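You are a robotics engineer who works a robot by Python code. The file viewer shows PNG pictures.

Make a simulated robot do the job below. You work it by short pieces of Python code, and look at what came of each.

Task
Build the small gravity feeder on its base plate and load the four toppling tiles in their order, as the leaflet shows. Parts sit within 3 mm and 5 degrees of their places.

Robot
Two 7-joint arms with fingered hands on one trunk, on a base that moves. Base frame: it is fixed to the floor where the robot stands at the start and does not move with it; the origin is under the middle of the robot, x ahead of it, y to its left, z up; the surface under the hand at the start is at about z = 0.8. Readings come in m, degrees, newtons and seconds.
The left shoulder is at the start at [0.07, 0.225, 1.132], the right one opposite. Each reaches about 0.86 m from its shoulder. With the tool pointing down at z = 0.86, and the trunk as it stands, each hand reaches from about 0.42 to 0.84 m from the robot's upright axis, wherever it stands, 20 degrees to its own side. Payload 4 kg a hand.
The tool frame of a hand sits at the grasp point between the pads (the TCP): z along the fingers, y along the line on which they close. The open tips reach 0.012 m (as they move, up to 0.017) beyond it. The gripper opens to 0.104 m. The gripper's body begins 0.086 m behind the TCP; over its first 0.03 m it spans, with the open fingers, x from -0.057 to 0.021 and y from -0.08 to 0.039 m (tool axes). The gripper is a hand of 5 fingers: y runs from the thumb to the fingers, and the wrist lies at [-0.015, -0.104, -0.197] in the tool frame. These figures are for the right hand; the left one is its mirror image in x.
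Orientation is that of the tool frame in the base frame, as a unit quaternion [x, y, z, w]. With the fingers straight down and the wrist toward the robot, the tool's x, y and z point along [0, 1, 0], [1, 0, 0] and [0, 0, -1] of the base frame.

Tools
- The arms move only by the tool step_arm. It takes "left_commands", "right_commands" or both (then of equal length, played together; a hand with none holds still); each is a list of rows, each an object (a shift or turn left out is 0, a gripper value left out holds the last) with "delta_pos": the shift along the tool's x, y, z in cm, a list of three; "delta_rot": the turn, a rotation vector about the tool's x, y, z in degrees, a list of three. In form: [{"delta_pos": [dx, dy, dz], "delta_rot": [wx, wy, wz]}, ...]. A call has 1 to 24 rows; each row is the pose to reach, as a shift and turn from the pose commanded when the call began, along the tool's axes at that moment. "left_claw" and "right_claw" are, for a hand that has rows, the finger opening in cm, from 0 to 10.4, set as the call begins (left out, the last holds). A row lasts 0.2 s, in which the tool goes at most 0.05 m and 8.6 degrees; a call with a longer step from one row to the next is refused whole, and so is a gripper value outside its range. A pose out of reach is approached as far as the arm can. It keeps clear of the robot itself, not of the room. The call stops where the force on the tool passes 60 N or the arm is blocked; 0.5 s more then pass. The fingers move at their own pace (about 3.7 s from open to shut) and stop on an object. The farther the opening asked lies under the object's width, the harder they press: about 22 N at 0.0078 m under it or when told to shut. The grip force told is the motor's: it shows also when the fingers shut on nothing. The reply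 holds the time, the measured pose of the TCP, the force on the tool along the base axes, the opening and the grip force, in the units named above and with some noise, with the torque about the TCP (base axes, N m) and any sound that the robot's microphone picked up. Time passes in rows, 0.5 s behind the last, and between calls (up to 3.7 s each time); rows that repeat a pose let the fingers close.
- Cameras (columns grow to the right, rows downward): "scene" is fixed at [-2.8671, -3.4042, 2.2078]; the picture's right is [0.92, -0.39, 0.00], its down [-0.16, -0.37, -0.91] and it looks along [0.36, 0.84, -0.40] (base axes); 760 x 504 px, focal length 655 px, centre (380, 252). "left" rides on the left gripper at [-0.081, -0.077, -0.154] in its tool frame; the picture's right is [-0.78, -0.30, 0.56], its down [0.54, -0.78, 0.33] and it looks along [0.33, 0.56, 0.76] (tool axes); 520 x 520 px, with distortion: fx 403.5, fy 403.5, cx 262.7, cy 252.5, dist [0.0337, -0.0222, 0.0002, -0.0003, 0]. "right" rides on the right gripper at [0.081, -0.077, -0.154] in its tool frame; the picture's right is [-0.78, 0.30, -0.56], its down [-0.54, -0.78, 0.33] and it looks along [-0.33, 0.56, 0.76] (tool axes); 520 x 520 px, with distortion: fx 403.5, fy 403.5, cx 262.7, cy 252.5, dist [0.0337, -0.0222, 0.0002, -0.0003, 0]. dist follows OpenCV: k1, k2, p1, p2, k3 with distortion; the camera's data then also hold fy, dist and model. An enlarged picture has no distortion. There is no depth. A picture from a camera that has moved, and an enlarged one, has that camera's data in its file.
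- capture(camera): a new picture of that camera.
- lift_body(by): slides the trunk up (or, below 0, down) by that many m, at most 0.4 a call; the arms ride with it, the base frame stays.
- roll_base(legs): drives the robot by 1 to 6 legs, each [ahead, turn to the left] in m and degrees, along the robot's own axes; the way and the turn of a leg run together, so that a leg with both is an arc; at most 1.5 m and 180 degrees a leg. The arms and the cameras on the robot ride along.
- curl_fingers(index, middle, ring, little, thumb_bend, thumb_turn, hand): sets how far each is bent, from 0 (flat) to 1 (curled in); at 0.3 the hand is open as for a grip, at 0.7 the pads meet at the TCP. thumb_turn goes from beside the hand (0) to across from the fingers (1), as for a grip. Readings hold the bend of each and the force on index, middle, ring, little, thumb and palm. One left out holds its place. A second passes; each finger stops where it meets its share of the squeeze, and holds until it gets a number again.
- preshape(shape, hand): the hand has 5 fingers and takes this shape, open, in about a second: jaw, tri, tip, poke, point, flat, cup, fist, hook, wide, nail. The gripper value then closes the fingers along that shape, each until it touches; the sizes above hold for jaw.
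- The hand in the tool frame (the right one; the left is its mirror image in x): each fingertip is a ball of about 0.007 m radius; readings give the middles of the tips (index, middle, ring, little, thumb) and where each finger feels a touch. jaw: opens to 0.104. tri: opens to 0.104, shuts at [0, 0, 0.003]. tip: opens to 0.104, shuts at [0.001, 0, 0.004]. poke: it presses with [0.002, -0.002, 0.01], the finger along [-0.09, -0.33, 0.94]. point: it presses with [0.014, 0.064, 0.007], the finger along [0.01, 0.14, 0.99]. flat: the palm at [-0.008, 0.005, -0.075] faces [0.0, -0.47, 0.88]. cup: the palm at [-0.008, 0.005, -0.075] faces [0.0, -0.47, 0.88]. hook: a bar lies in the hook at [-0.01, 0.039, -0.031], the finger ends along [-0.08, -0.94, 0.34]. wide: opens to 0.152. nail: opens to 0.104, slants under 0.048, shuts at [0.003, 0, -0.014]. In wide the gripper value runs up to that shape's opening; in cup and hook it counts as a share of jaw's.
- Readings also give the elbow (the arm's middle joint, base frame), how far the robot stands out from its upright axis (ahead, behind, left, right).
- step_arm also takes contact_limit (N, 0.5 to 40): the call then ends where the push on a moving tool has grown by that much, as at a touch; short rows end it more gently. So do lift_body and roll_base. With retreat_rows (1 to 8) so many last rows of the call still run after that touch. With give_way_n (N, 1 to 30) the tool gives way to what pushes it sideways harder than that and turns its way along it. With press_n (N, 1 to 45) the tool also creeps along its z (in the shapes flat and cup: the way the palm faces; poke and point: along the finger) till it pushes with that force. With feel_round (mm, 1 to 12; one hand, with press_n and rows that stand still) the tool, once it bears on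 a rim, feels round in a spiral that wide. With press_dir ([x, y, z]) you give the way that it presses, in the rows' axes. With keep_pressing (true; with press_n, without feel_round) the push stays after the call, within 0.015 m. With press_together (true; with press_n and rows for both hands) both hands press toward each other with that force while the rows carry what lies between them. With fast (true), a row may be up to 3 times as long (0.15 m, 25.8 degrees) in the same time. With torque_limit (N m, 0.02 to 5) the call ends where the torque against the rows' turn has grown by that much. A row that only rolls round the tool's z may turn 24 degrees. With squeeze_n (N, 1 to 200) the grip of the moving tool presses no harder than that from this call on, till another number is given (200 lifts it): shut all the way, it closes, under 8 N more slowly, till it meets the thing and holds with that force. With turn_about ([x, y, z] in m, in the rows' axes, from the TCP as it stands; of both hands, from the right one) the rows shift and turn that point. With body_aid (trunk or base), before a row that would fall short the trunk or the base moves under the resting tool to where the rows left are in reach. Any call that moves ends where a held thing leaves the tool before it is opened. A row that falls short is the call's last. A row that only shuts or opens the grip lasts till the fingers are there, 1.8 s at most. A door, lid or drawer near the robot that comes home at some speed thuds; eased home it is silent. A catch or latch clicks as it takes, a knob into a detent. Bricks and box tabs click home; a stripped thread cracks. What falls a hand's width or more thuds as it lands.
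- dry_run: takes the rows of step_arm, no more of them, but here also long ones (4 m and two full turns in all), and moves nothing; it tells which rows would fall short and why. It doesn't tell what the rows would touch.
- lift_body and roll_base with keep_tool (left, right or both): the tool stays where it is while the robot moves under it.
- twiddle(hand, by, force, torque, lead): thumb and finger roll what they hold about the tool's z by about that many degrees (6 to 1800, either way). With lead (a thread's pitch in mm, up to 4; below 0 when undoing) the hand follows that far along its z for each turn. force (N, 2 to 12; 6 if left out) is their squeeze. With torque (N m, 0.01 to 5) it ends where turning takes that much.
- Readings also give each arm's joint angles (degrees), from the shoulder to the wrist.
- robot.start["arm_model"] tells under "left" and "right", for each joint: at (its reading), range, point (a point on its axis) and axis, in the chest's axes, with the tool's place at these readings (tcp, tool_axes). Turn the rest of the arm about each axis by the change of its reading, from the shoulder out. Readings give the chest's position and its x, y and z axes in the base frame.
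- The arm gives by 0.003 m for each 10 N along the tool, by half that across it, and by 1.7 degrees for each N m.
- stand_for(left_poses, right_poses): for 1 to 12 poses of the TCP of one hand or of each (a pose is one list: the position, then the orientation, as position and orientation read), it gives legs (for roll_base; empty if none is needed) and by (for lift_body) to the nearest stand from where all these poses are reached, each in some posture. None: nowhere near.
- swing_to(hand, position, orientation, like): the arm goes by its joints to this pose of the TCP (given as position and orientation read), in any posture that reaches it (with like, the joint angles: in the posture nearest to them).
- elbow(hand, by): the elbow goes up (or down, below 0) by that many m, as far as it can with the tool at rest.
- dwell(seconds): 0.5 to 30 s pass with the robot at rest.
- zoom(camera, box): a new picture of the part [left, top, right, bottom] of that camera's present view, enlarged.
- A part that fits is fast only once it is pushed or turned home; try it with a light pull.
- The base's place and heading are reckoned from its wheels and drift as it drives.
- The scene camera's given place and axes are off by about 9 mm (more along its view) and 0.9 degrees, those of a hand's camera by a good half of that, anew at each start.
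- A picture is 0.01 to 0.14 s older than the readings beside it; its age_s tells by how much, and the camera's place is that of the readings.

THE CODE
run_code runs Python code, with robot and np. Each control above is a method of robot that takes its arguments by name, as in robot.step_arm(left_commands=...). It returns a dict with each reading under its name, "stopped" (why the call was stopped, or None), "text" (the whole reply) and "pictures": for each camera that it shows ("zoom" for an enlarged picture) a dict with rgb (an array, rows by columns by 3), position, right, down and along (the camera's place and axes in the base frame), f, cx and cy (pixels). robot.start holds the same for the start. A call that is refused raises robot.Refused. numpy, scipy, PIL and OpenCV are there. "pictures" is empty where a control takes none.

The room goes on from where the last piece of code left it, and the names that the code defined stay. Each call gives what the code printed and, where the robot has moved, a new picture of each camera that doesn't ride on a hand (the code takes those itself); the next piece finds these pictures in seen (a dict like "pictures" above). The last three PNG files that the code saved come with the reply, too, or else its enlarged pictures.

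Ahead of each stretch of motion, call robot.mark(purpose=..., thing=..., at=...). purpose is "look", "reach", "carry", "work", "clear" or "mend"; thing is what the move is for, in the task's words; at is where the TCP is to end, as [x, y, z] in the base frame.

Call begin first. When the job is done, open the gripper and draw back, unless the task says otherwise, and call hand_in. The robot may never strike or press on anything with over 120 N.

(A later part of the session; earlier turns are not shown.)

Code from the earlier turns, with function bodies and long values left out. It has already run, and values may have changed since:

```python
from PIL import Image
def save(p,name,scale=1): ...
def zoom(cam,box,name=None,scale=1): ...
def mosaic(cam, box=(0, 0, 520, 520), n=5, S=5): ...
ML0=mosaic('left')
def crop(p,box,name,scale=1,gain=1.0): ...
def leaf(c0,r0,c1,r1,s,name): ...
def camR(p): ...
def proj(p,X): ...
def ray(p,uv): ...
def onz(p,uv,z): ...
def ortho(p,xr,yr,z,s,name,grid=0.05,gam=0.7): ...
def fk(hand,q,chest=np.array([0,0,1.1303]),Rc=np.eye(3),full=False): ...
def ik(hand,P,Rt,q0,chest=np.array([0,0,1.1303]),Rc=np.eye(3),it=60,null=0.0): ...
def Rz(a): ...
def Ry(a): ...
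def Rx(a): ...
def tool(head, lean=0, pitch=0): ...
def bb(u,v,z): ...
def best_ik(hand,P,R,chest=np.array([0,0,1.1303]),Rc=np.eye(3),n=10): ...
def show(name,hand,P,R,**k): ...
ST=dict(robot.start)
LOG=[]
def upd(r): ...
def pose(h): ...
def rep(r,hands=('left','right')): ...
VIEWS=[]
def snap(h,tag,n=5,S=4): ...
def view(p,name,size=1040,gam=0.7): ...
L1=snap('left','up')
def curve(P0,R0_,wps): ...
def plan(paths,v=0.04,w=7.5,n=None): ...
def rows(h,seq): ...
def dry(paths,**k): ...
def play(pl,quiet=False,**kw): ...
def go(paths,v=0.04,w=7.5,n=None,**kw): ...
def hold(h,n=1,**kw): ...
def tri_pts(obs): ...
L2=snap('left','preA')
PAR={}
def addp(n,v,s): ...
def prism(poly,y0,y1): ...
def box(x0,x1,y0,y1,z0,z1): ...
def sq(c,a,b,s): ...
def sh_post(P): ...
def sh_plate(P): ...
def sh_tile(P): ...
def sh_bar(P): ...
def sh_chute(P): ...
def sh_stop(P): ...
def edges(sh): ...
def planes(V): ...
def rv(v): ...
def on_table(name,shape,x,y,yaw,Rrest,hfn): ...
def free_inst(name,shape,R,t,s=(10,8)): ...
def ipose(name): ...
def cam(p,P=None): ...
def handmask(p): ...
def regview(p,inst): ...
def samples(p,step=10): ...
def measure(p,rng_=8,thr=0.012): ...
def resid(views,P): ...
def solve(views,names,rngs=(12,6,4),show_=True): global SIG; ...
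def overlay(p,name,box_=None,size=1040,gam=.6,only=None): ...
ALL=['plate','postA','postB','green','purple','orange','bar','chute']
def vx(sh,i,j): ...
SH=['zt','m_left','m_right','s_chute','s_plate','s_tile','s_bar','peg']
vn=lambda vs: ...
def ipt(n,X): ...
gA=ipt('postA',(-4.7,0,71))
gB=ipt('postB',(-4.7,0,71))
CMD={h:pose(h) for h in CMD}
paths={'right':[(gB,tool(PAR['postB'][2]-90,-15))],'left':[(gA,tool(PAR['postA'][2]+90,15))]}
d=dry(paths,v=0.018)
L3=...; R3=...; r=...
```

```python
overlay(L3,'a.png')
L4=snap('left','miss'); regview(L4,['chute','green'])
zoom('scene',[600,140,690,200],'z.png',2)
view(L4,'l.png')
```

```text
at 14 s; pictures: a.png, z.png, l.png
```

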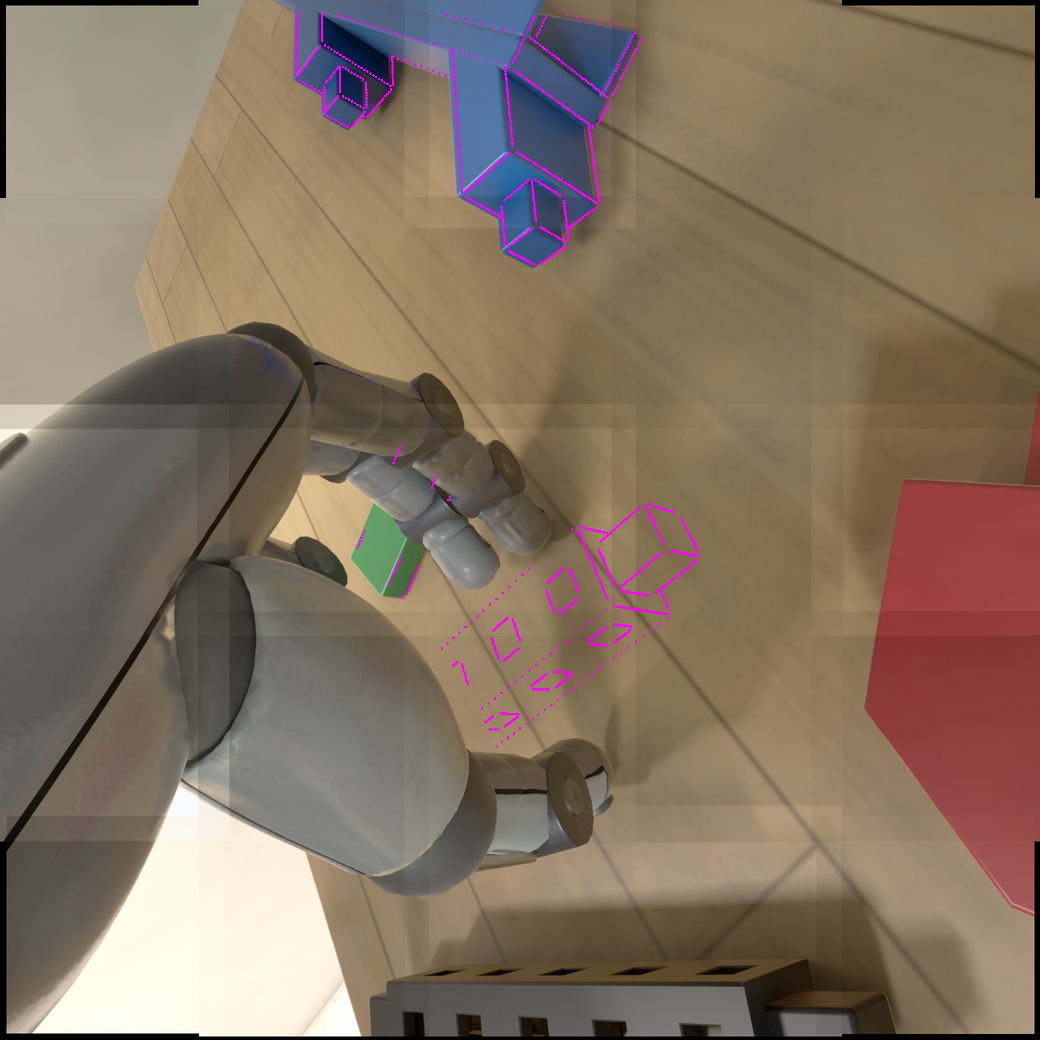

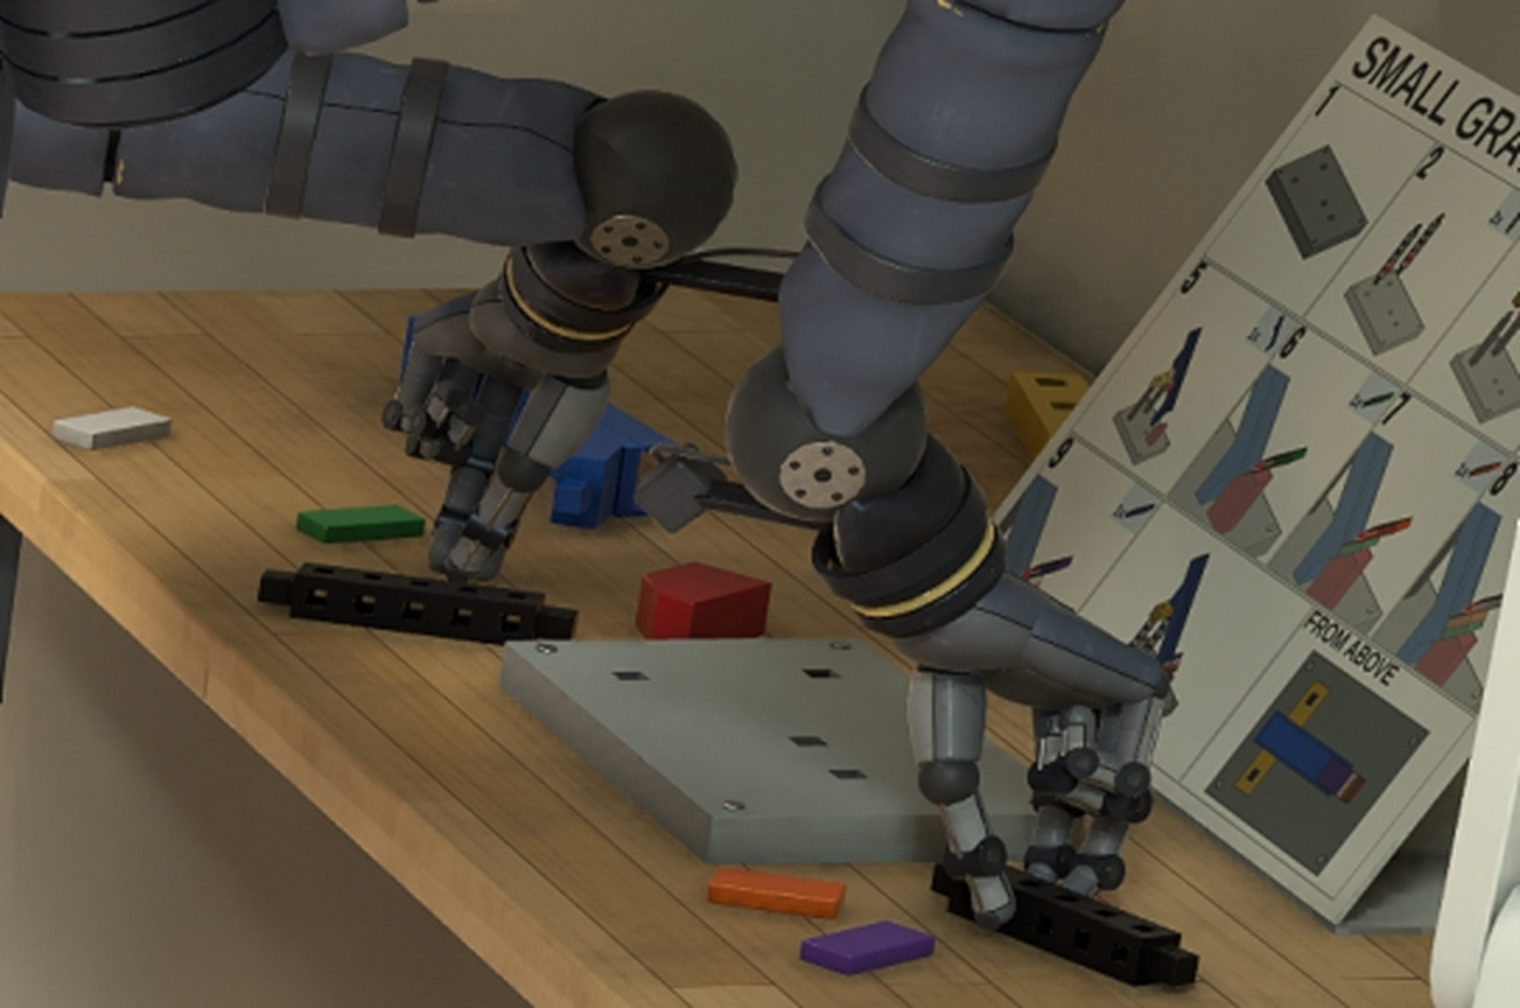

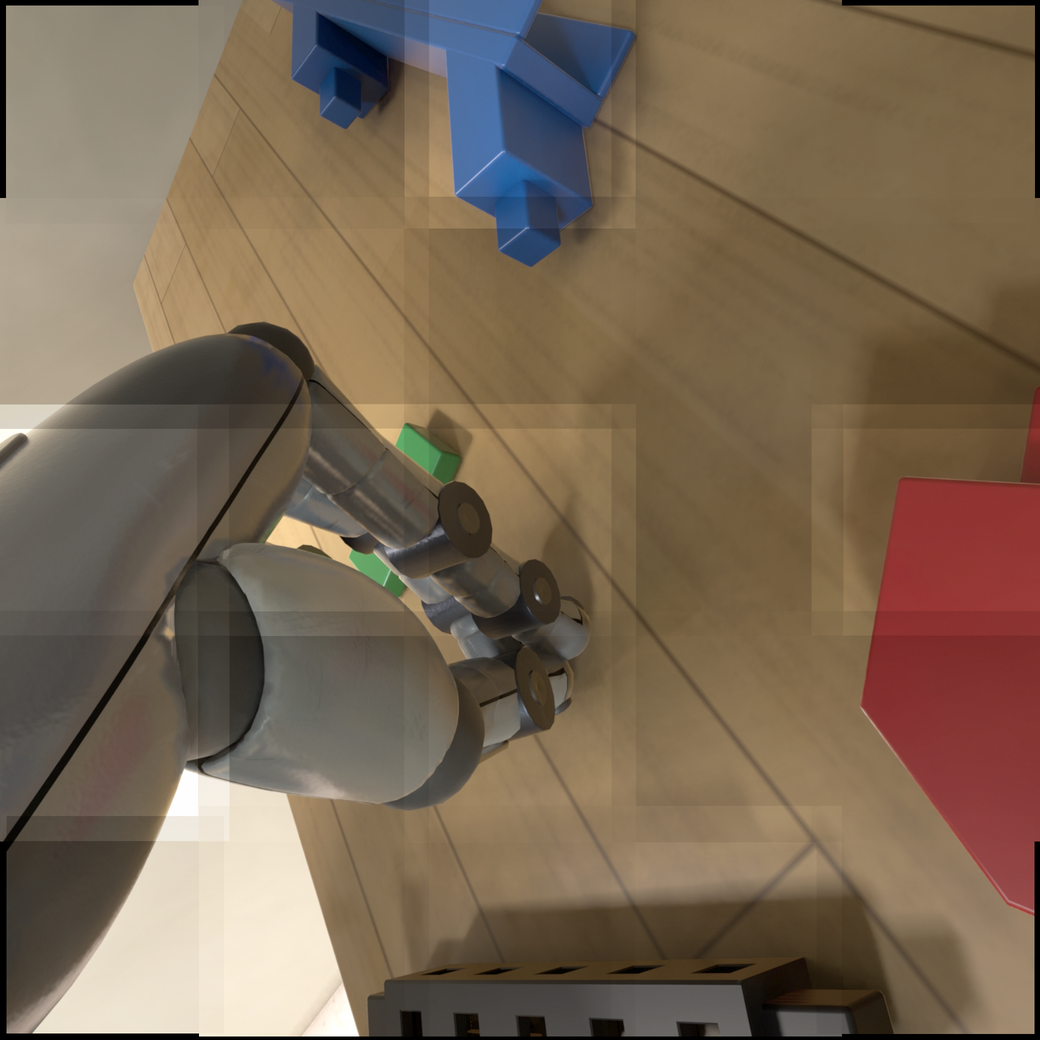

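```python
import os
print(os.listdir('.'))
for l in LOG[-4:-1]: print(l['text']); print('-----')
```

```text
['now.json', '.link', 'r.png', 'leaf.png', '.new', 'a.png', '.mark', 'MR0.png', 'c.png', '.shown', 'ML0.png', 'l.png', 'z.png', 'printed.txt', 'pics', 'b.png']
t: 8.0
left_position: [0.6172, 0.1168, 0.8449]
left_orientation: [0.327, 0.936, 0.044, -0.123]
left_force: [-0.8, 0.1, -0.6]
left_wrist_torque: [-0.01, 0.02, -0.02]
left_width: 0.0454
left_grip_force: 0.1
left_shape: tri
left_bend: [0.52, 0.52, 0.95, 0.96, 0.53, 1.0]
left_finger forces: [0.1, 0.1, 0.0, 0.1, 0.0, 0.2]
left_fingertips: [[-0.0092, 0.0298, 0.0039], [0.009, 0.0299, 0.0037], [0.0256, -0.0068, -0.0553], [0.0372, -0.0076, -0.0609], [0.0, -0.0312, 0.0032]]
left_joint angles: [57.4, 2.4, -68.0, 52.5, 16.6, -101.8, 89.9]
left_elbow: [0.3491, 0.2211, 1.0822]
right_position: [0.4792, -0.3436, 0.8588]
right_orientation: [0.708, 0.694, -0.092, 0.092]
right_force: [0.8, 0.8, -0.8]
right_wrist_torque: [-0.07, -0.01, 0.0]
right_width: 0.0454
right_grip_force: 0.0
right_shape: tri
right_bend: [0.52, 0.52, 0.95, 0.96, 0.53, 1.0]
right_finger forces: [0.0, 0.1, 0.0, 0.0, 0.0, 0.0]
right_fingertips: [[0.009, 0.0296, 0.0034], [-0.0087, 0.0304, 0.0038], [-0.0252, -0.0071, -0.0562], [-0.0354, -0.01, -0.0622], [0.0002, -0.0315, 0.0023]]
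right_joint angles: [-66.7, 146.6, 8.5, 116.1, 14.8, -46.4, 126.5]
right_elbow: [0.3309, -0.4044, 1.3424]
right hand out of reach, approached as far as the arm can: row 3 (row 3: joint 1, 2 at its end (1 is at the shoulder); short by 0.014 m and 0.0 degrees)
left joints allow a turn about the tool's z of: [140.0, -20.0]
right joints allow a turn about the tool's z of: [0.0, -80.0]
trunk travel left (down, up): [-0.747, 0.193]
robot x, y, heading: [-0.0017, 0.0005, 0.2]
stands out: [0.673, 0.27, 0.308, 0.48]
chest position: [-0.0003, 0.0, 1.2527]
chest axes: [[1.0, 0.0, 0.0002], [0.0, 1.0, 0.0005], [-0.0002, -0.0005, 1.0]]
-----
t: 9.7
left_position: [0.617, 0.1178, 0.8457]
left_orientation: [0.325, 0.937, 0.045, -0.123]
left_force: [1.0, -0.4, 0.2]
left_wrist_torque: [0.02, 0.0, 0.01]
left_width: 0.0454
left_grip_force: 0.0
left_shape: tri
left_bend: [0.52, 0.52, 0.95, 0.96, 0.53, 1.0]
left_finger forces: [0.1, 0.0, 0.0, 0.0, 0.1, 0.0]
left_fingertips: [[-0.0092, 0.0298, 0.0039], [0.009, 0.0299, 0.0037], [0.0256, -0.0068, -0.0553], [0.0372, -0.0076, -0.0609], [0.0, -0.0312, 0.0032]]
left_joint angles: [59.8, 4.3, -66.2, 58.7, 17.5, -108.0, 88.4]
left_elbow: [0.3604, 0.2291, 1.0507]
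right_position: [0.4806, -0.3427, 0.8157]
right_orientation: [0.708, 0.694, -0.092, 0.092]
right_force: [0.0, 0.7, -0.2]
right_wrist_torque: [0.0, 0.01, 0.03]
right_width: 0.0454
right_grip_force: 0.0
right_shape: tri
right_bend: [0.52, 0.52, 0.95, 0.96, 0.53, 1.0]
right_finger forces: [0.0, 0.1, 0.0, 0.0, 0.0, 0.1]
right_fingertips: [[0.009, 0.0296, 0.0034], [-0.0087, 0.0304, 0.0038], [-0.0252, -0.0071, -0.0562], [-0.0354, -0.01, -0.0622], [0.0002, -0.0315, 0.0023]]
right_joint angles: [-66.5, 146.7, 8.3, 116.1, 14.8, -46.2, 126.5]
right_elbow: [0.3332, -0.4049, 1.3006]
trunk travel left (down, up): [-0.703, 0.237]
robot x, y, heading: [-0.0017, 0.0005, 0.2]
stands out: [0.674, 0.27, 0.311, 0.479]
chest position: [-0.0002, -0.0001, 1.2083]
chest axes: [[1.0, 0.0, 0.0], [0.0, 1.0, 0.0], [0.0, 0.0, 1.0]]
-----
t: 10.8
left_position: [0.6141, 0.116, 0.8142]
left_orientation: [0.326, 0.936, 0.04, -0.123]
left_force: [-0.1, -0.4, 2.2]
left_wrist_torque: [0.05, -0.05, 0.01]
left_width: 0.0453
left_grip_force: 0.1
left_shape: tri
left_bend: [0.52, 0.52, 0.95, 0.96, 0.53, 1.0]
left_finger forces: [1.3, 0.1, 0.0, 0.1, 0.0, 0.1]
left_fingertips: [[-0.0092, 0.0298, 0.0039], [0.009, 0.0299, 0.0037], [0.0256, -0.0068, -0.0553], [0.0372, -0.0076, -0.0609], [0.0, -0.0312, 0.0032]]
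left_touch: [[-0.0128, 0.0323, 0.0116], -, -, -, -]
left_joint angles: [57.6, 3.0, -66.5, 55.0, 16.3, -104.2, 89.2]
left_elbow: [0.3549, 0.2229, 1.0365]
right_position: [0.478, -0.3418, 0.8152]
right_orientation: [0.708, 0.694, -0.092, 0.092]
right_force: [-0.1, 0.9, -0.7]
right_wrist_torque: [0.02, -0.01, 0.02]
right_width: 0.0454
right_grip_force: 0.1
right_shape: tri
right_bend: [0.52, 0.52, 0.95, 0.96, 0.53, 1.0]
right_finger forces: [0.0, 0.0, 0.1, 0.0, 0.1, 0.1]
right_fingertips: [[0.009, 0.0296, 0.0034], [-0.0087, 0.0304, 0.0038], [-0.0252, -0.0071, -0.0562], [-0.0354, -0.01, -0.0622], [0.0002, -0.0315, 0.0023]]
right_joint angles: [-66.6, 146.5, 8.4, 116.5, 14.5, -46.7, 126.6]
right_elbow: [0.3296, -0.4048, 1.3018]
left joints allow a turn about the tool's z of: [140.0, -30.0]
right joints allow a turn about the tool's z of: [0.0, -90.0]
trunk travel left (down, up): [-0.703, 0.237]
robot x, y, heading: [-0.0017, 0.0005, 0.2]
stands out: [0.672, 0.27, 0.308, 0.48]
chest position: [-0.0001, -0.0001, 1.2083]
chest axes: [[1.0, 0.0, -0.0001], [0.0, 1.0, 0.0], [0.0001, 0.0, 1.0]]
-----
at 14 s; pictures: none, as the robot has not moved
```

```python
fs=sorted(os.listdir('pics')); print(len(fs),[f for f in fs if 'scene' in f][:40], fs[:5])
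```

```text
510 ['000_scene.json', '000_scene.png', '001_scene.json', '001_scene.png', '119_scene.json', '119_scene.png', '123_scene.json', '123_scene.png', '178_scene.json', '178_scene.png', '180_scene.json', '180_scene.png', '183_scene.json', '183_scene.png', '238_scene.json', '238_scene.png'] ['000_left.json', '000_left.png', '000_right.json', '000_right.png', '000_scene.json']
at 14 s; pictures: none, as the robot has not moved
```

```python
ims=[Image.open('pics/%s_scene.png'%n).crop((605,140,665,190)).resize((480,400),Image.BICUBIC) for n in ('123','178','180','183','238')]
W=Image.new('RGB',(1440,800))
for i,m in enumerate(ims): W.paste(m,(480*(i%3),400*(i//3)))
W.save('a.png')
```

```text
at 14 s; pictures: a.png
```

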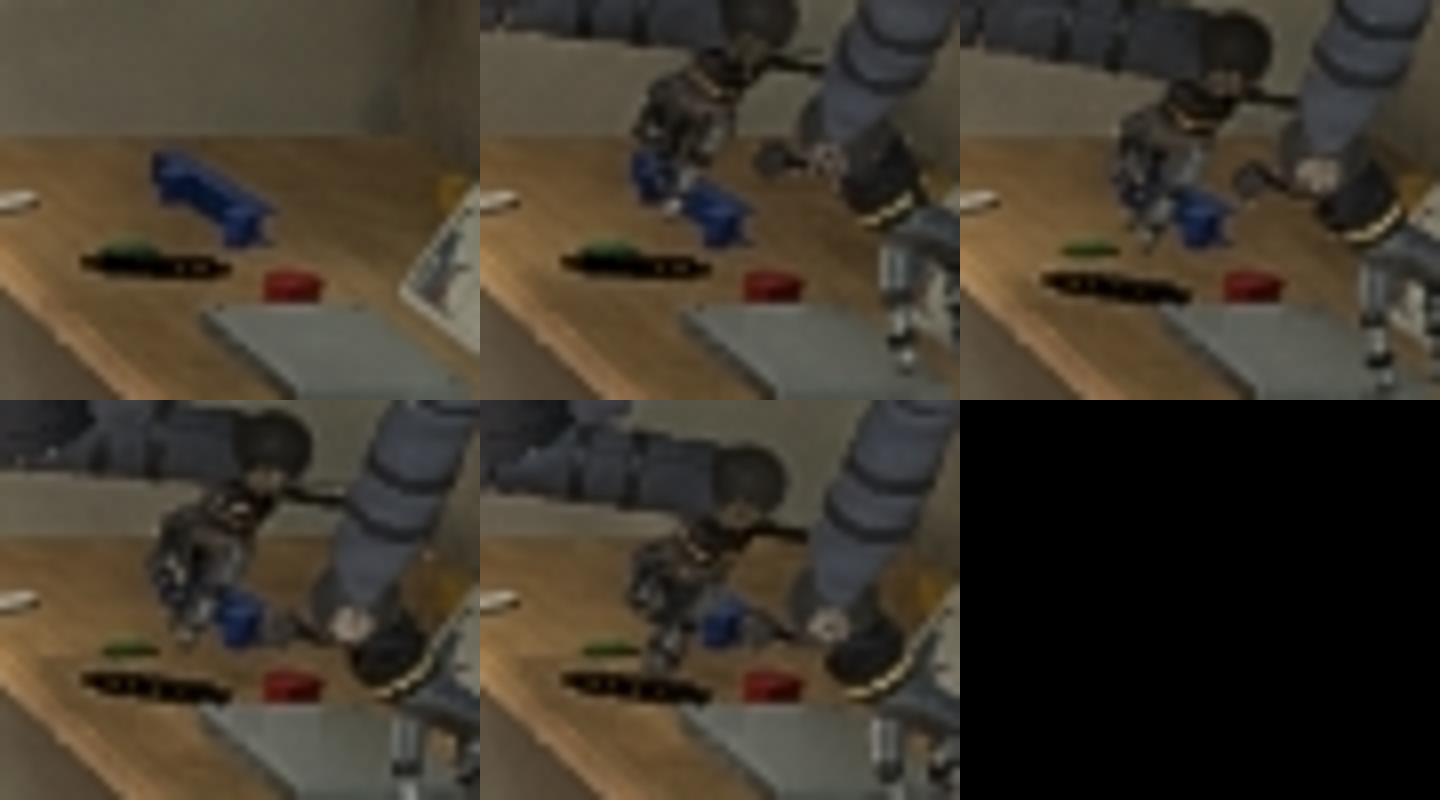

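```python
a=onz(cam(L3),np.array([745,985])*2,.82); b=onz(cam(L3),np.array([388,983])*2,.82); print(a,b)
d=(a-b)/np.linalg.norm(a-b); o=b+np.array([d[1],-d[0],0])*.01
on_table('postA2',sh_post,o[0],o[1],np.degrees(np.arctan2(d[1],d[0])),Ry(90),lambda P:10)
a=onz(cam(L3),np.array([903,481])*2,.824); b=onz(cam(L3),np.array([865,708])*2,.824); c=onz(cam(L3),np.array([1012,903])*2,.824); print(a,b,c,np.linalg.norm(a-b),np.linalg.norm(c-b))
up=(b-a)/np.linalg.norm(a-b); X=np.array([-up[1],up[0],0]); print(up,X,(c-a)@X,(c-a)@up)
o=a+X*.02
addp('s_stop',[-20,20,1e3*np.linalg.norm(a-b),1e3*(c-a)@up,1e3*(c-a)@X-20,24],[2,1,3,3,3,.5])
on_table('stop',sh_stop,o[0],o[1],np.degrees(np.arctan2(X[1],X[0])),Rx(90),lambda P:P['s_stop'][5]/2)
for p in (ML0,L1,L2): p['inst']=ALL+['stop']
for p in (L3,L4): p['inst']=['chute','green','postA2','stop']
solve([L3,L4,R3],vn([L3,L4,R3])+['postA2','stop'],rngs=(25,14,8),show_=False)
solve(VIEWS,SH+ALL+['postA2','stop','s_stop']+vn(VIEWS),rngs=(14,8,5,4))
overlay(L3,'l.png'); overlay(R3,'r.png'); overlay(ML0,'a.png',only=['stop'],size=500)
Rp,tp=ipose('plate')
for z in (-15,70,115): print(Rp.T@(ipt('postA2',(0,0,z))-tp))
```

```text
[0.5865 0.0416 0.82  ] [0.5272 0.1217 0.82  ]
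[0.6684 0.0416 0.824 ] [0.6352 0.0362 0.824 ] [0.6208 0.0118 0.824 ] 0.03354743751976683 0.028339467980747927
[-0.9872 -0.1597  0.    ] [ 0.1597 -0.9872  0.    ] 0.021736831469516146 0.05173082562808399
zt [800.23] +- [0.83]
m_left [-0.72  1.56  2.54 -0.15  0.44 -0.04] +- [0.7  1.05 0.89 0.24 0.09 0.22]
m_right [-2.22  4.56 -2.2   0.22  0.25  0.17] +- [0.85 1.05 1.51 0.19 0.13 0.23]
s_chute [ 50.37 219.73 109.58  29.89   8.44  17.6   31.52   2.56  19.32 120.58] +- [0.11 0.42 0.21 0.1  0.06 0.08 0.07 0.1  0.07 0.28]
s_plate [-49.5  190.31  74.96  19.99  91.47 136.28  12.59] +- [1.   0.89 0.16 0.28 0.24 0.9  0.12]
s_tile [48.14 23.96  7.54] +- [0.15 0.05 0.1 ]
s_bar [ 29.94 111.79  18.46] +- [0.21 0.35 0.28]
peg [11.6  14.65] +- [0.04 0.05]
plate [ 574.51  -80.6  -113.93] +- [1.77 1.45 0.3 ]
postA [559.72 161.58 -38.28] +- [0.57 0.72 0.32]
postB [ 476.38 -413.07   88.71] +- [1.27 1.13 0.31]
green [628.46 195.65 168.24] +- [0.66 0.68 0.4 ]
purple [ 398.83 -340.63 -174.97] +- [1.2  1.27 0.36]
orange [ 417.49 -273.62  126.76] +- [1.23 1.23 0.33]
bar [1005.75  164.3   -36.2 ] +- [1.01 2.3  0.37]
chute [670.64 240.24 -57.65] +- [0.82 0.79 0.34]
postA2 [520.13 115.5  -53.38] +- [0.6  0.85 0.33]
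stop [672.51  21.53 -80.9 ] +- [0.85 0.78 0.35]
s_stop [-19.86  20.    33.78  52.19   1.63  23.31] +- [0.12 1.   0.14 0.19 0.2  0.28]
v0 [ 0.33 -0.08  0.02 -0.06 -0.03  0.01] +- [0.33 0.35 0.3  0.06 0.05 0.04]
v1 [ 0.2   0.01  0.32 -0.02 -0.07  0.03] +- [0.36 0.36 0.32 0.06 0.06 0.05]
v2 [-0.18  0.12  0.27  0.07 -0.01  0.02] +- [0.34 0.36 0.33 0.05 0.05 0.04]
v3 [-0.1  -0.1   0.04 -0.04  0.02 -0.03] +- [0.37 0.37 0.35 0.05 0.06 0.05]
v4 [ 0.01  0.31  0.39  0.02 -0.01  0.01] +- [0.27 0.24 0.26 0.05 0.06 0.04]
v5 [ 0.23 -0.24 -0.08  0.03 -0.02 -0.03] +- [0.3  0.29 0.27 0.06 0.06 0.05]
v6 [ 0.64 -0.53 -0.04 -0.02  0.02 -0.01] +- [0.24 0.24 0.24 0.05 0.05 0.04]
v7 [-0.42  0.23 -0.31  0.03  0.05  0.02] +- [0.31 0.3  0.28 0.06 0.06 0.05]
v8 [-0.81  0.16 -0.65 -0.06  0.01 -0.03] +- [0.24 0.24 0.24 0.05 0.05 0.04]
[-0.1645 -0.1423 -0.01  ]
[-0.1228 -0.0683 -0.01  ]
[-0.1006 -0.0291 -0.01  ]
at 14 s; pictures: l.png, r.png, a.png
```

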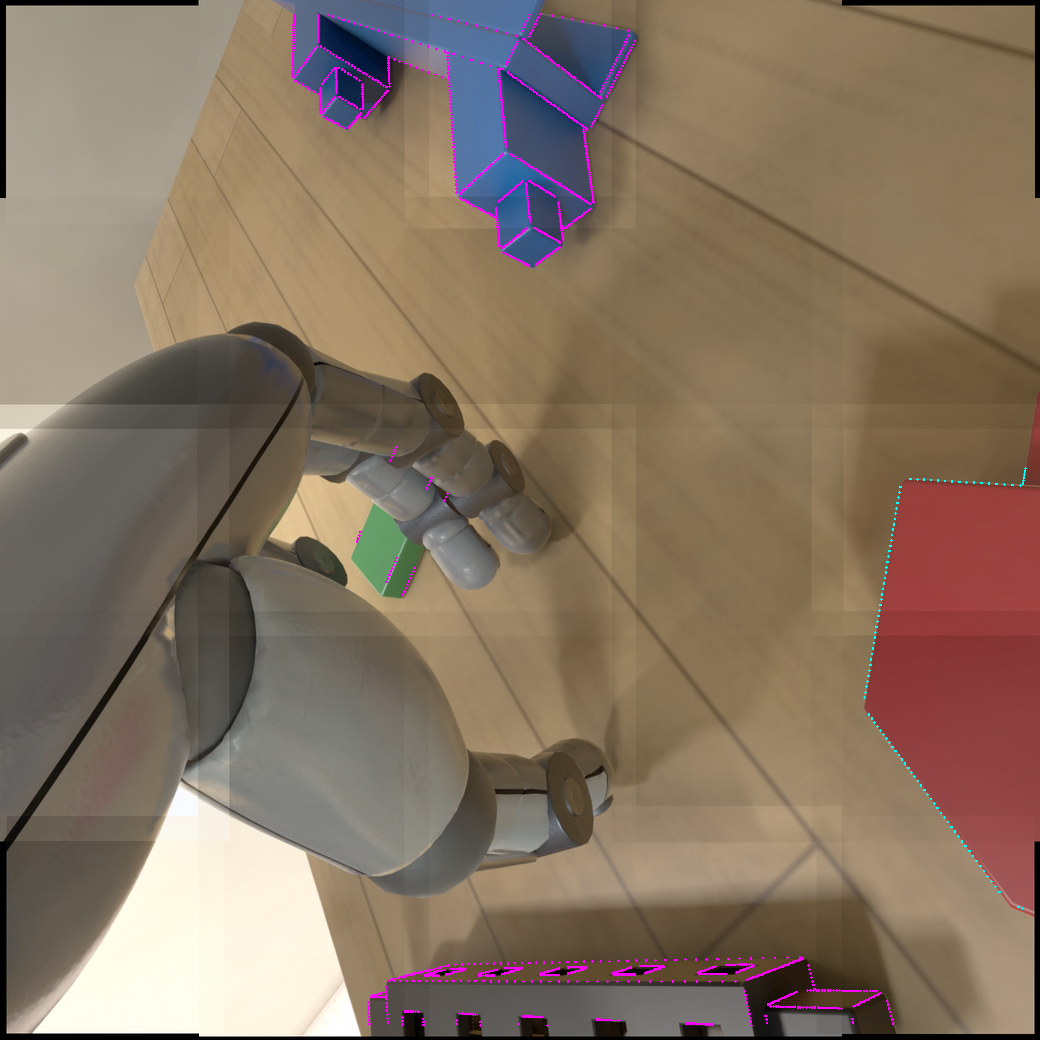

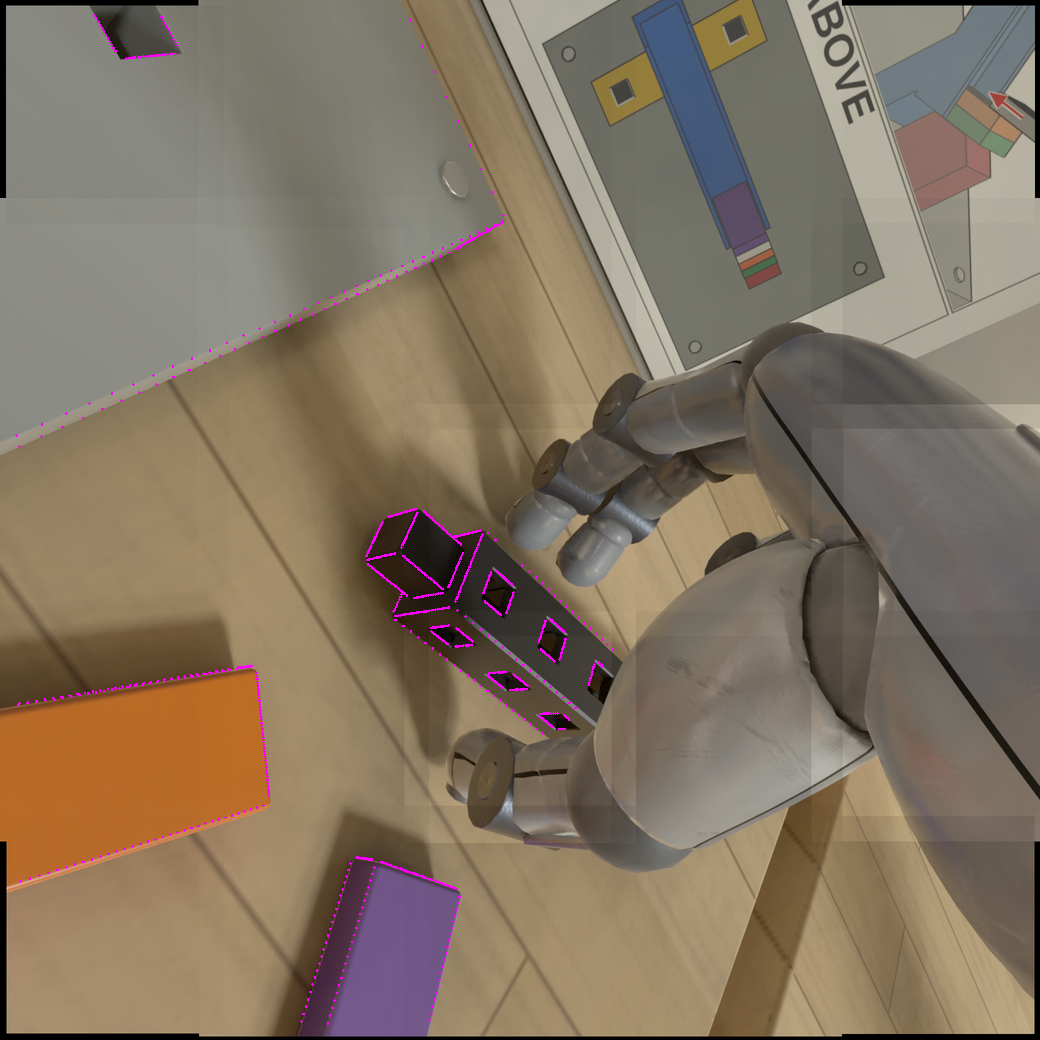

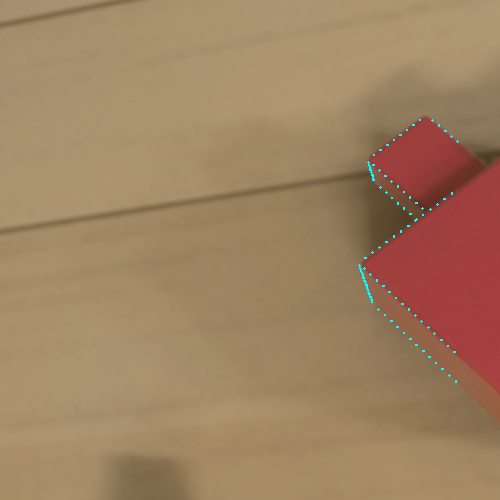

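```python
def sgo(paths,v=0.04,w=7.5,n=None,**kw):
    pl=plan(paths,v,w,n)
    p24=pl if len(next(iter(pl.values())))<=24 else plan(paths,n=24)
    d=robot.dry_run(**{h+'_commands':rows(h,s) for h,s in p24.items()})
    if 'every row is in reach' not in d['text']: raise RuntimeError(d['text'])
    return play(pl,**kw)
UP=np.array([0,0,1.])
gA=ipt('postA2',(-6,0,71)); RA=tool(PAR['postA2'][2]+90,15)
CMD['left']=(np.array([.6138,.1153,.8132]),CMD['left'][1])
robot.mark(purpose='mend',thing='the left black post, which has shifted',at=gA.tolist())
P0=CMD['left'][0]
r=sgo({'left':[(P0+UP*.035,CMD['left'][1]),(gA+UP*.035,RA),(gA,RA)]},v=0.018,left_claw=4.6)
L5=snap('left','gA2'); regview(L5,['chute','green','postA2','stop','plate']); overlay(L5,'l.png')
```

```text
left err mm [0.4 0.6 1.7] deg [-0.13  0.11  0.17]
t 16.6 stopped: None
  left joints allow a turn about the tool's z of: [160.0, -50.0]
  robot x, y, heading: [-0.0017, 0.0005, 0.2]
  chest position: [0.0, -0.0003, 1.2078]
   left position [0.5629, 0.0591, 0.8179];   left force [-0.2, 0.5, -1.2];   left wrist_torque [-0.01, 0.01, -0.01];   left width 0.0453;   left grip_force 0.0;   left finger forces [0.0, 0.1, 0.1, 0.0, 0.1, 0.1];   left joint angles [53.8, 4.7, -71.8, 72.7, 15.1, -108.0, 87.0];   left elbow [0.3413, 0.234, 1.0177];
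at 17 s; pictures: scene, l.png
```

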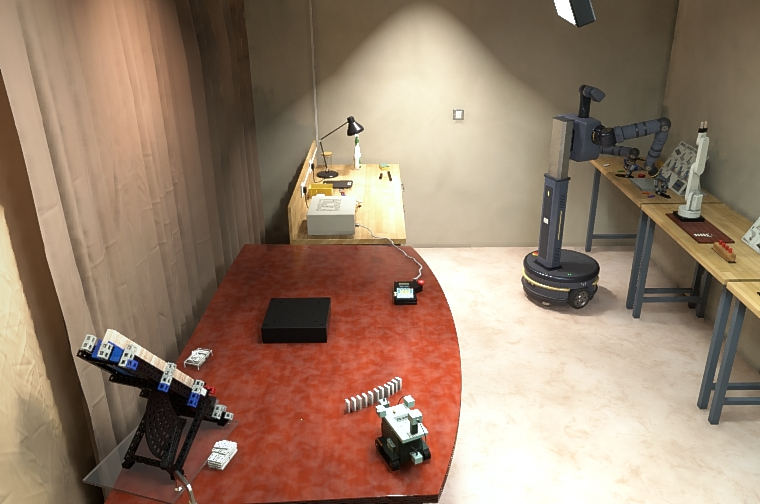

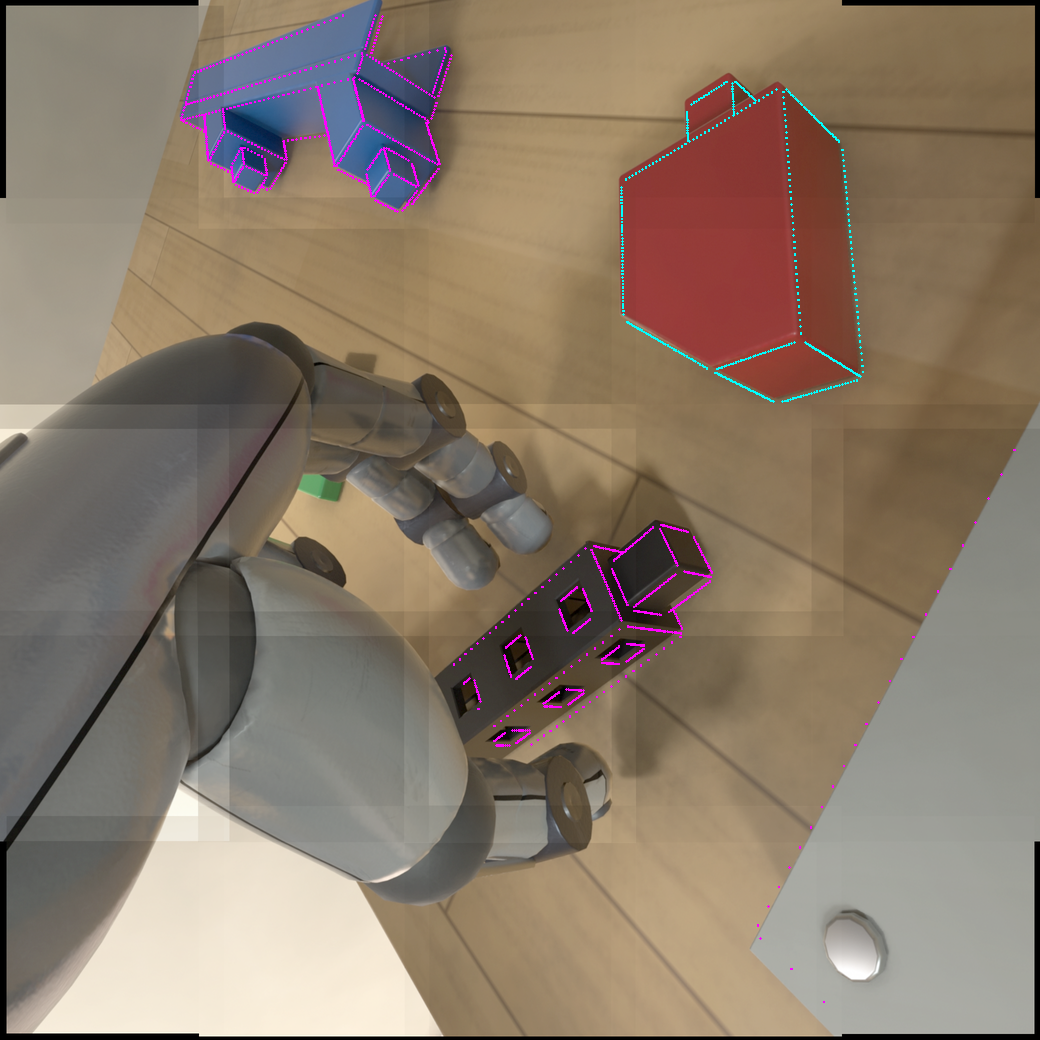

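```python
robot.mark(purpose='reach',thing='the left black post',at=gA.tolist())
t_=(gA-UP*.0013,RA)
r=play({'left':[t_]*7},left_claw=0); print(ST['left_fingertips'],r.get('left_touch'))
solve([L5],vn([L5]),rngs=(20,10),show_=False)
L5['pts']=[('plate',vx(sh_plate,0,3),(750,948))]
solve(VIEWS,SH+ALL+['postA2','stop','s_stop']+vn(VIEWS),rngs=(14,8,5,4)); L5['pts']=[]
HU=PAR['plate'][2]+90
dry({'right':[(gB+UP*.06,CMD['right'][1]),(ipt('plate',(150,0,150)),tool(-12,40)),(ipt('plate',(0,40,105)),tool(HU,75))]})
dry({'left':[(gA+UP*.06,RA),(ipt('plate',(-140,0,110)),tool(HU,-75))]})
```

```text
left err mm [0.3 1.4 0.9] deg [-0.09 -0.06  0.2 ]
t 18.5 stopped: None
  left joints allow a turn about the tool's z of: [160.0, -50.0]
  robot x, y, heading: [-0.0017, 0.0005, 0.2]
  chest position: [0.0001, -0.0002, 1.2078]
   left position [0.5628, 0.0599, 0.8158];   left force [0.2, 0.2, 0.1];   left wrist_torque [-0.02, 0.04, 0.0];   left width 0.0156;   left grip_force 21.9;   left finger forces [10.6, 8.5, 0.0, 0.1, 19.2, 0.0];   left joint angles [53.7, 4.7, -71.9, 72.6, 15.0, -107.7, 87.1];   left elbow [0.3409, 0.2356, 1.017];
[[-0.0079, 0.0114, 0.0035], [0.0089, 0.0123, 0.0035], [0.0244, -0.0069, -0.058], [0.0372, -0.0083, -0.0636], [-0.0004, -0.0174, 0.0027]] [[-0.0079, 0.0072, 0.0049], [0.0096, 0.0079, 0.0022], None, None, [-0.0005, -0.0121, 0.0028]]
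zt [800.46] +- [0.74]
m_left [-0.57  1.44  2.33 -0.17  0.43 -0.05] +- [0.65 0.58 0.75 0.12 0.06 0.1 ]
m_right [-1.74  5.89 -2.66  0.5   0.07 -0.21] +- [0.78 0.69 1.1  0.1  0.09 0.13]
s_chute [ 50.36 219.8  109.57  29.87   8.4   17.61  31.51   2.49  19.3  120.67] +- [0.1  0.4  0.2  0.09 0.05 0.07 0.06 0.1  0.07 0.26]
s_plate [-49.24 190.1   74.91  19.85  91.46 136.04  12.59] +- [0.84 0.78 0.15 0.28 0.22 0.79 0.12]
s_tile [48.15 23.96  7.56] +- [0.15 0.05 0.1 ]
s_bar [ 29.95 111.82  18.46] +- [0.21 0.34 0.28]
peg [11.57 14.67] +- [0.03 0.04]
plate [ 571.84  -80.1  -113.43] +- [0.63 0.83 0.14]
postA [559.95 161.36 -38.24] +- [0.53 0.58 0.15]
postB [ 476.65 -413.19   89.22] +- [1.11 0.86 0.16]
green [628.69 195.44 168.27] +- [0.58 0.59 0.29]
purple [ 398.48 -341.5  -174.46] +- [0.97 0.99 0.24]
orange [ 416.54 -274.3   127.27] +- [0.84 0.95 0.2 ]
bar [1006.15  164.35  -36.18] +- [0.89 1.22 0.22]
chute [670.87 240.09 -57.61] +- [0.64 0.67 0.17]
postA2 [520.37 115.37 -53.36] +- [0.51 0.6  0.15]
stop [672.8   21.37 -80.83] +- [0.52 0.64 0.18]
s_stop [-19.84  19.94  33.69  52.12   1.52  23.44] +- [0.07 0.1  0.1  0.11 0.14 0.11]
v0 [ 0.46 -0.09  0.04 -0.06 -0.06  0.02] +- [0.32 0.35 0.29 0.05 0.05 0.04]
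v1 [ 0.12  0.03  0.36 -0.02 -0.04  0.03] +- [0.36 0.35 0.32 0.06 0.06 0.05]
v2 [-0.13  0.12  0.29  0.06 -0.05  0.03] +- [0.34 0.36 0.33 0.05 0.05 0.04]
v3 [-0.15 -0.1   0.07 -0.04  0.04 -0.02] +- [0.37 0.37 0.35 0.06 0.06 0.05]
v4 [ 0.15  0.34  0.51  0.02 -0.02  0.02] +- [0.26 0.23 0.25 0.05 0.05 0.04]
v5 [ 0.34 -0.27 -0.08  0.03 -0.04 -0.03] +- [0.29 0.29 0.27 0.06 0.06 0.05]
v6 [ 0.81 -0.46  0.08 -0.01  0.04 -0.02] +- [0.23 0.21 0.21 0.04 0.05 0.04]
v7 [-0.42  0.2  -0.36  0.03  0.03  0.03] +- [0.31 0.3  0.28 0.06 0.06 0.05]
v8 [-0.63  0.22 -0.52 -0.05  0.03 -0.04] +- [0.23 0.21 0.21 0.04 0.05 0.04]
v9 [-0.66 -0.13 -0.43 -0.06  0.04  0.03] +- [0.25 0.25 0.23 0.05 0.05 0.04]
17 rows: right hand would fall short: row 13, 14, 15, 16, 17 (row 13: joint 1, 7 at its end (1 is at the shoulder); short by 0.018 m and 5.0 degrees; another posture of the arm reaches the last pose; with body_aid the robot looks for a place from which the rows are in reach)
right fingertips at the last pose, as now bent (base frame): [[0.623, -0.095, 0.932], [0.622, -0.1, 0.916], [0.576, -0.157, 0.917], [0.572, -0.164, 0.908], [0.596, -0.087, 0.925]]
18 rows: every row is in reach
left fingertips at the last pose, as now bent (base frame): [[0.637, 0.04, 0.938], [0.639, 0.045, 0.922], [0.647, 0.11, 0.923], [0.65, 0.119, 0.913], [0.612, 0.055, 0.931]]
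at 18 s; pictures: scene
```

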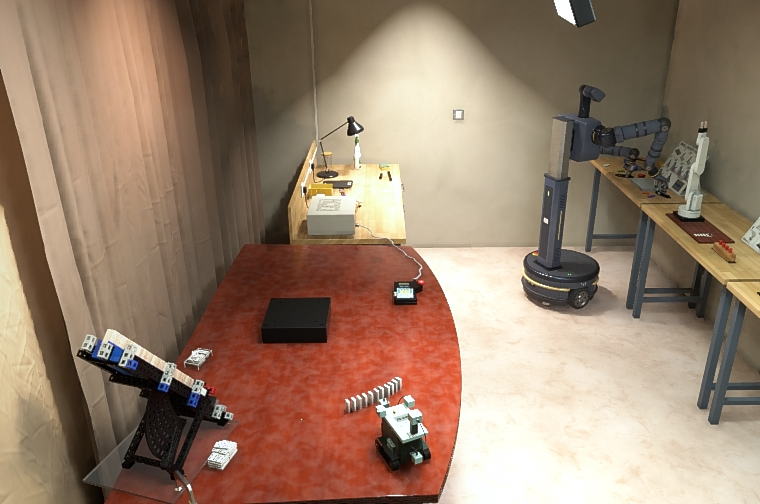

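```python
def chest(): return dict(chest=np.array(ST['chest position']),Rc=np.array(ST['chest axes']).T)
B=Rz(HU)
def swingpath(h,qa,qb):
    for s in np.linspace(0,1,9):
        P,R,pts,_=fk(h,qa+(qb-qa)*s,full=True,**chest()); print('  ',(B.T@P).round(3),'elbow',(B.T@pts[3]).round(2),'wrist',(B.T@pts[5]).round(2),'z',(B.T@R[:,2]).round(2))
qa,e=ik('right',gB+UP*.13+np.array([-.02,-.03,0]),tool(-1,0),ST['right_joint angles'],**chest()); print(qa,e)
for tgt in [(150,0,170),(150,-40,130)]:
    qb,e=ik('right',ipt('plate',tgt),tool(HU,75),[5,45,-30,110,0,-20,100],**chest()); print(qb,e)
    swingpath('right',qa,qb)
```

```text
[-29.2604 136.3924 -12.1999 124.8577  15.2623 -18.9041 121.5151] 9.178472098716515e-07
[ -4.7474  63.5808 -16.507  121.2565  21.0462 -10.8379 117.0844] 1.040783580722179e-05
   [ 0.568 -0.16   0.945] elbow [ 0.37 -0.34  1.4 ] wrist [ 0.48 -0.21  1.14] z [ 0. -0. -1.]
   [ 0.567 -0.154  0.943] elbow [ 0.35 -0.38  1.38] wrist [ 0.48 -0.23  1.13] z [-0.02  0.15 -0.99]
   [ 0.565 -0.143  0.941] elbow [ 0.34 -0.42  1.34] wrist [ 0.47 -0.24  1.12] z [-0.02  0.3  -0.95]
   [ 0.564 -0.128  0.941] elbow [ 0.33 -0.45  1.3 ] wrist [ 0.47 -0.25  1.1 ] z [-0.02  0.45 -0.89]
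   [ 0.563 -0.108  0.943] elbow [ 0.31 -0.46  1.25] wrist [ 0.46 -0.25  1.09] z [-0.02  0.59 -0.81]
   [ 0.561 -0.084  0.948] elbow [ 0.3  -0.47  1.2 ] wrist [ 0.46 -0.24  1.07] z [-0.01  0.72 -0.7 ]
   [ 0.56  -0.057  0.957] elbow [ 0.29 -0.47  1.15] wrist [ 0.46 -0.23  1.05] z [-0.01  0.82 -0.57]
   [ 0.559 -0.027  0.971] elbow [ 0.28 -0.46  1.1 ] wrist [ 0.45 -0.21  1.04] z [-0.    0.91 -0.42]
   [0.557 0.004 0.99 ] elbow [ 0.28 -0.45  1.05] wrist [ 0.45 -0.19  1.03] z [-0.    0.97 -0.26]
[-15.7483  56.566  -12.3711 123.1708  12.696   -9.1774 115.6422] 3.328384977553412e-05
   [ 0.568 -0.16   0.945] elbow [ 0.37 -0.34  1.4 ] wrist [ 0.48 -0.21  1.14] z [ 0. -0. -1.]
   [ 0.559 -0.151  0.934] elbow [ 0.36 -0.38  1.37] wrist [ 0.47 -0.23  1.12] z [-0.03  0.15 -0.99]
   [ 0.551 -0.138  0.925] elbow [ 0.35 -0.42  1.33] wrist [ 0.47 -0.24  1.1 ] z [-0.06  0.31 -0.95]
   [ 0.543 -0.12   0.919] elbow [ 0.33 -0.45  1.28] wrist [ 0.46 -0.25  1.08] z [-0.07  0.46 -0.89]
   [ 0.535 -0.099  0.917] elbow [ 0.31 -0.47  1.23] wrist [ 0.45 -0.25  1.06] z [-0.07  0.6  -0.8 ]
   [ 0.529 -0.075  0.918] elbow [ 0.29 -0.48  1.18] wrist [ 0.44 -0.24  1.04] z [-0.06  0.72 -0.69]
   [ 0.524 -0.049  0.924] elbow [ 0.27 -0.48  1.12] wrist [ 0.43 -0.23  1.02] z [-0.05  0.83 -0.56]
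   [ 0.52  -0.023  0.935] elbow [ 0.25 -0.46  1.07] wrist [ 0.42 -0.21  1.  ] z [-0.03  0.91 -0.42]
   [0.517 0.004 0.95 ] elbow [ 0.23 -0.44  1.02] wrist [ 0.41 -0.19  0.99] z [-0.    0.97 -0.26]
at 18 s; pictures: none, as the robot has not moved
```

```python
tL=ipt('plate',(0,40,98))
robot.mark(purpose='carry',thing='the two black posts',at=ipt('plate',(0,40,70)).tolist())
r=sgo({'left':[(gA+UP*.05,RA),(ipt('plate',(-55,0,115)),tool(0,-40)),(tL,tool(HU,-75))],
       'right':[(gB+UP*.04,CMD['right'][1]),(gB+UP*.13+np.array([-.02,-.03,0]),tool(-1,0))]},v=0.03)
if not r['stopped'] and ST['left_width']>.01 and ST['right_width']>.01:
    tR=ipt('plate',(155,10,135)); RR=tool(HU,75)
    qb,e=ik('right',tR,RR,[5,45,-30,110,0,-20,100],**chest())
    swingpath('right',np.array(ST['right_joint angles']),qb)
```

```text
left err mm [1.  0.8 1.1] deg [-0.35 -0.12  0.12]
right err mm [-0.1  0.5 -0.7] deg [-0.08 -0.08 -0.05]
t 22.8 stopped: None
  left joints allow a turn about the tool's z of: [30.0, -90.0]
  right joints allow a turn about the tool's z of: [130.0, -360.0]
  robot x, y, heading: [-0.0017, 0.0005, 0.2]
  chest position: [-0.0007, -0.001, 1.2072]
   left position [0.6095, -0.0952, 0.9194];   left force [-0.9, 0.2, -0.6];   left wrist_torque [0.02, 0.01, 0.0];   left width 0.0117;   left grip_force 21.9;   left finger forces [10.6, 10.1, 0.0, 0.1, 20.7, 0.0];   left joint angles [43.6, 7.3, -39.4, 54.8, 106.7, -49.7, -1.3];   left elbow [0.3081, 0.2554, 0.9819];
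   right position [0.4578, -0.3719, 0.9439];   right force [0.4, 1.0, -0.5];   right wrist_torque [-0.01, 0.0, 0.01];   right width 0.0134;   right grip_force 21.6;   right finger forces [10.7, 10.6, 0.0, 0.1, 21.3, 0.0];   right joint angles [-26.6, 126.3, -8.0, 125.1, 35.5, -24.1, 94.7];   right elbow [0.1744, -0.4914, 1.3722];
   [ 0.567 -0.16   0.944] elbow [ 0.36 -0.38  1.37] wrist [ 0.48 -0.21  1.14] z [ 0. -0. -1.]
   [ 0.57  -0.154  0.941] elbow [ 0.34 -0.42  1.34] wrist [ 0.48 -0.23  1.13] z [-0.01  0.16 -0.99]
   [ 0.573 -0.144  0.938] elbow [ 0.33 -0.44  1.3 ] wrist [ 0.48 -0.24  1.11] z [-0.01  0.31 -0.95]
   [ 0.574 -0.131  0.936] elbow [ 0.32 -0.46  1.26] wrist [ 0.48 -0.25  1.09] z [-0.    0.46 -0.89]
   [ 0.575 -0.113  0.934] elbow [ 0.31 -0.47  1.22] wrist [ 0.47 -0.25  1.07] z [ 0.   0.6 -0.8]
   [ 0.574 -0.091  0.935] elbow [ 0.3  -0.48  1.17] wrist [ 0.47 -0.25  1.05] z [ 0.01  0.73 -0.69]
   [ 0.573 -0.064  0.938] elbow [ 0.29 -0.47  1.13] wrist [ 0.47 -0.24  1.03] z [ 0.01  0.83 -0.56]
   [ 0.57  -0.034  0.944] elbow [ 0.28 -0.46  1.08] wrist [ 0.46 -0.22  1.01] z [ 0.01  0.91 -0.41]
   [ 0.567 -0.001  0.955] elbow [ 0.27 -0.44  1.04] wrist [ 0.46 -0.2   0.99] z [ 0.    0.97 -0.26]
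at 23 s; pictures: scene
```

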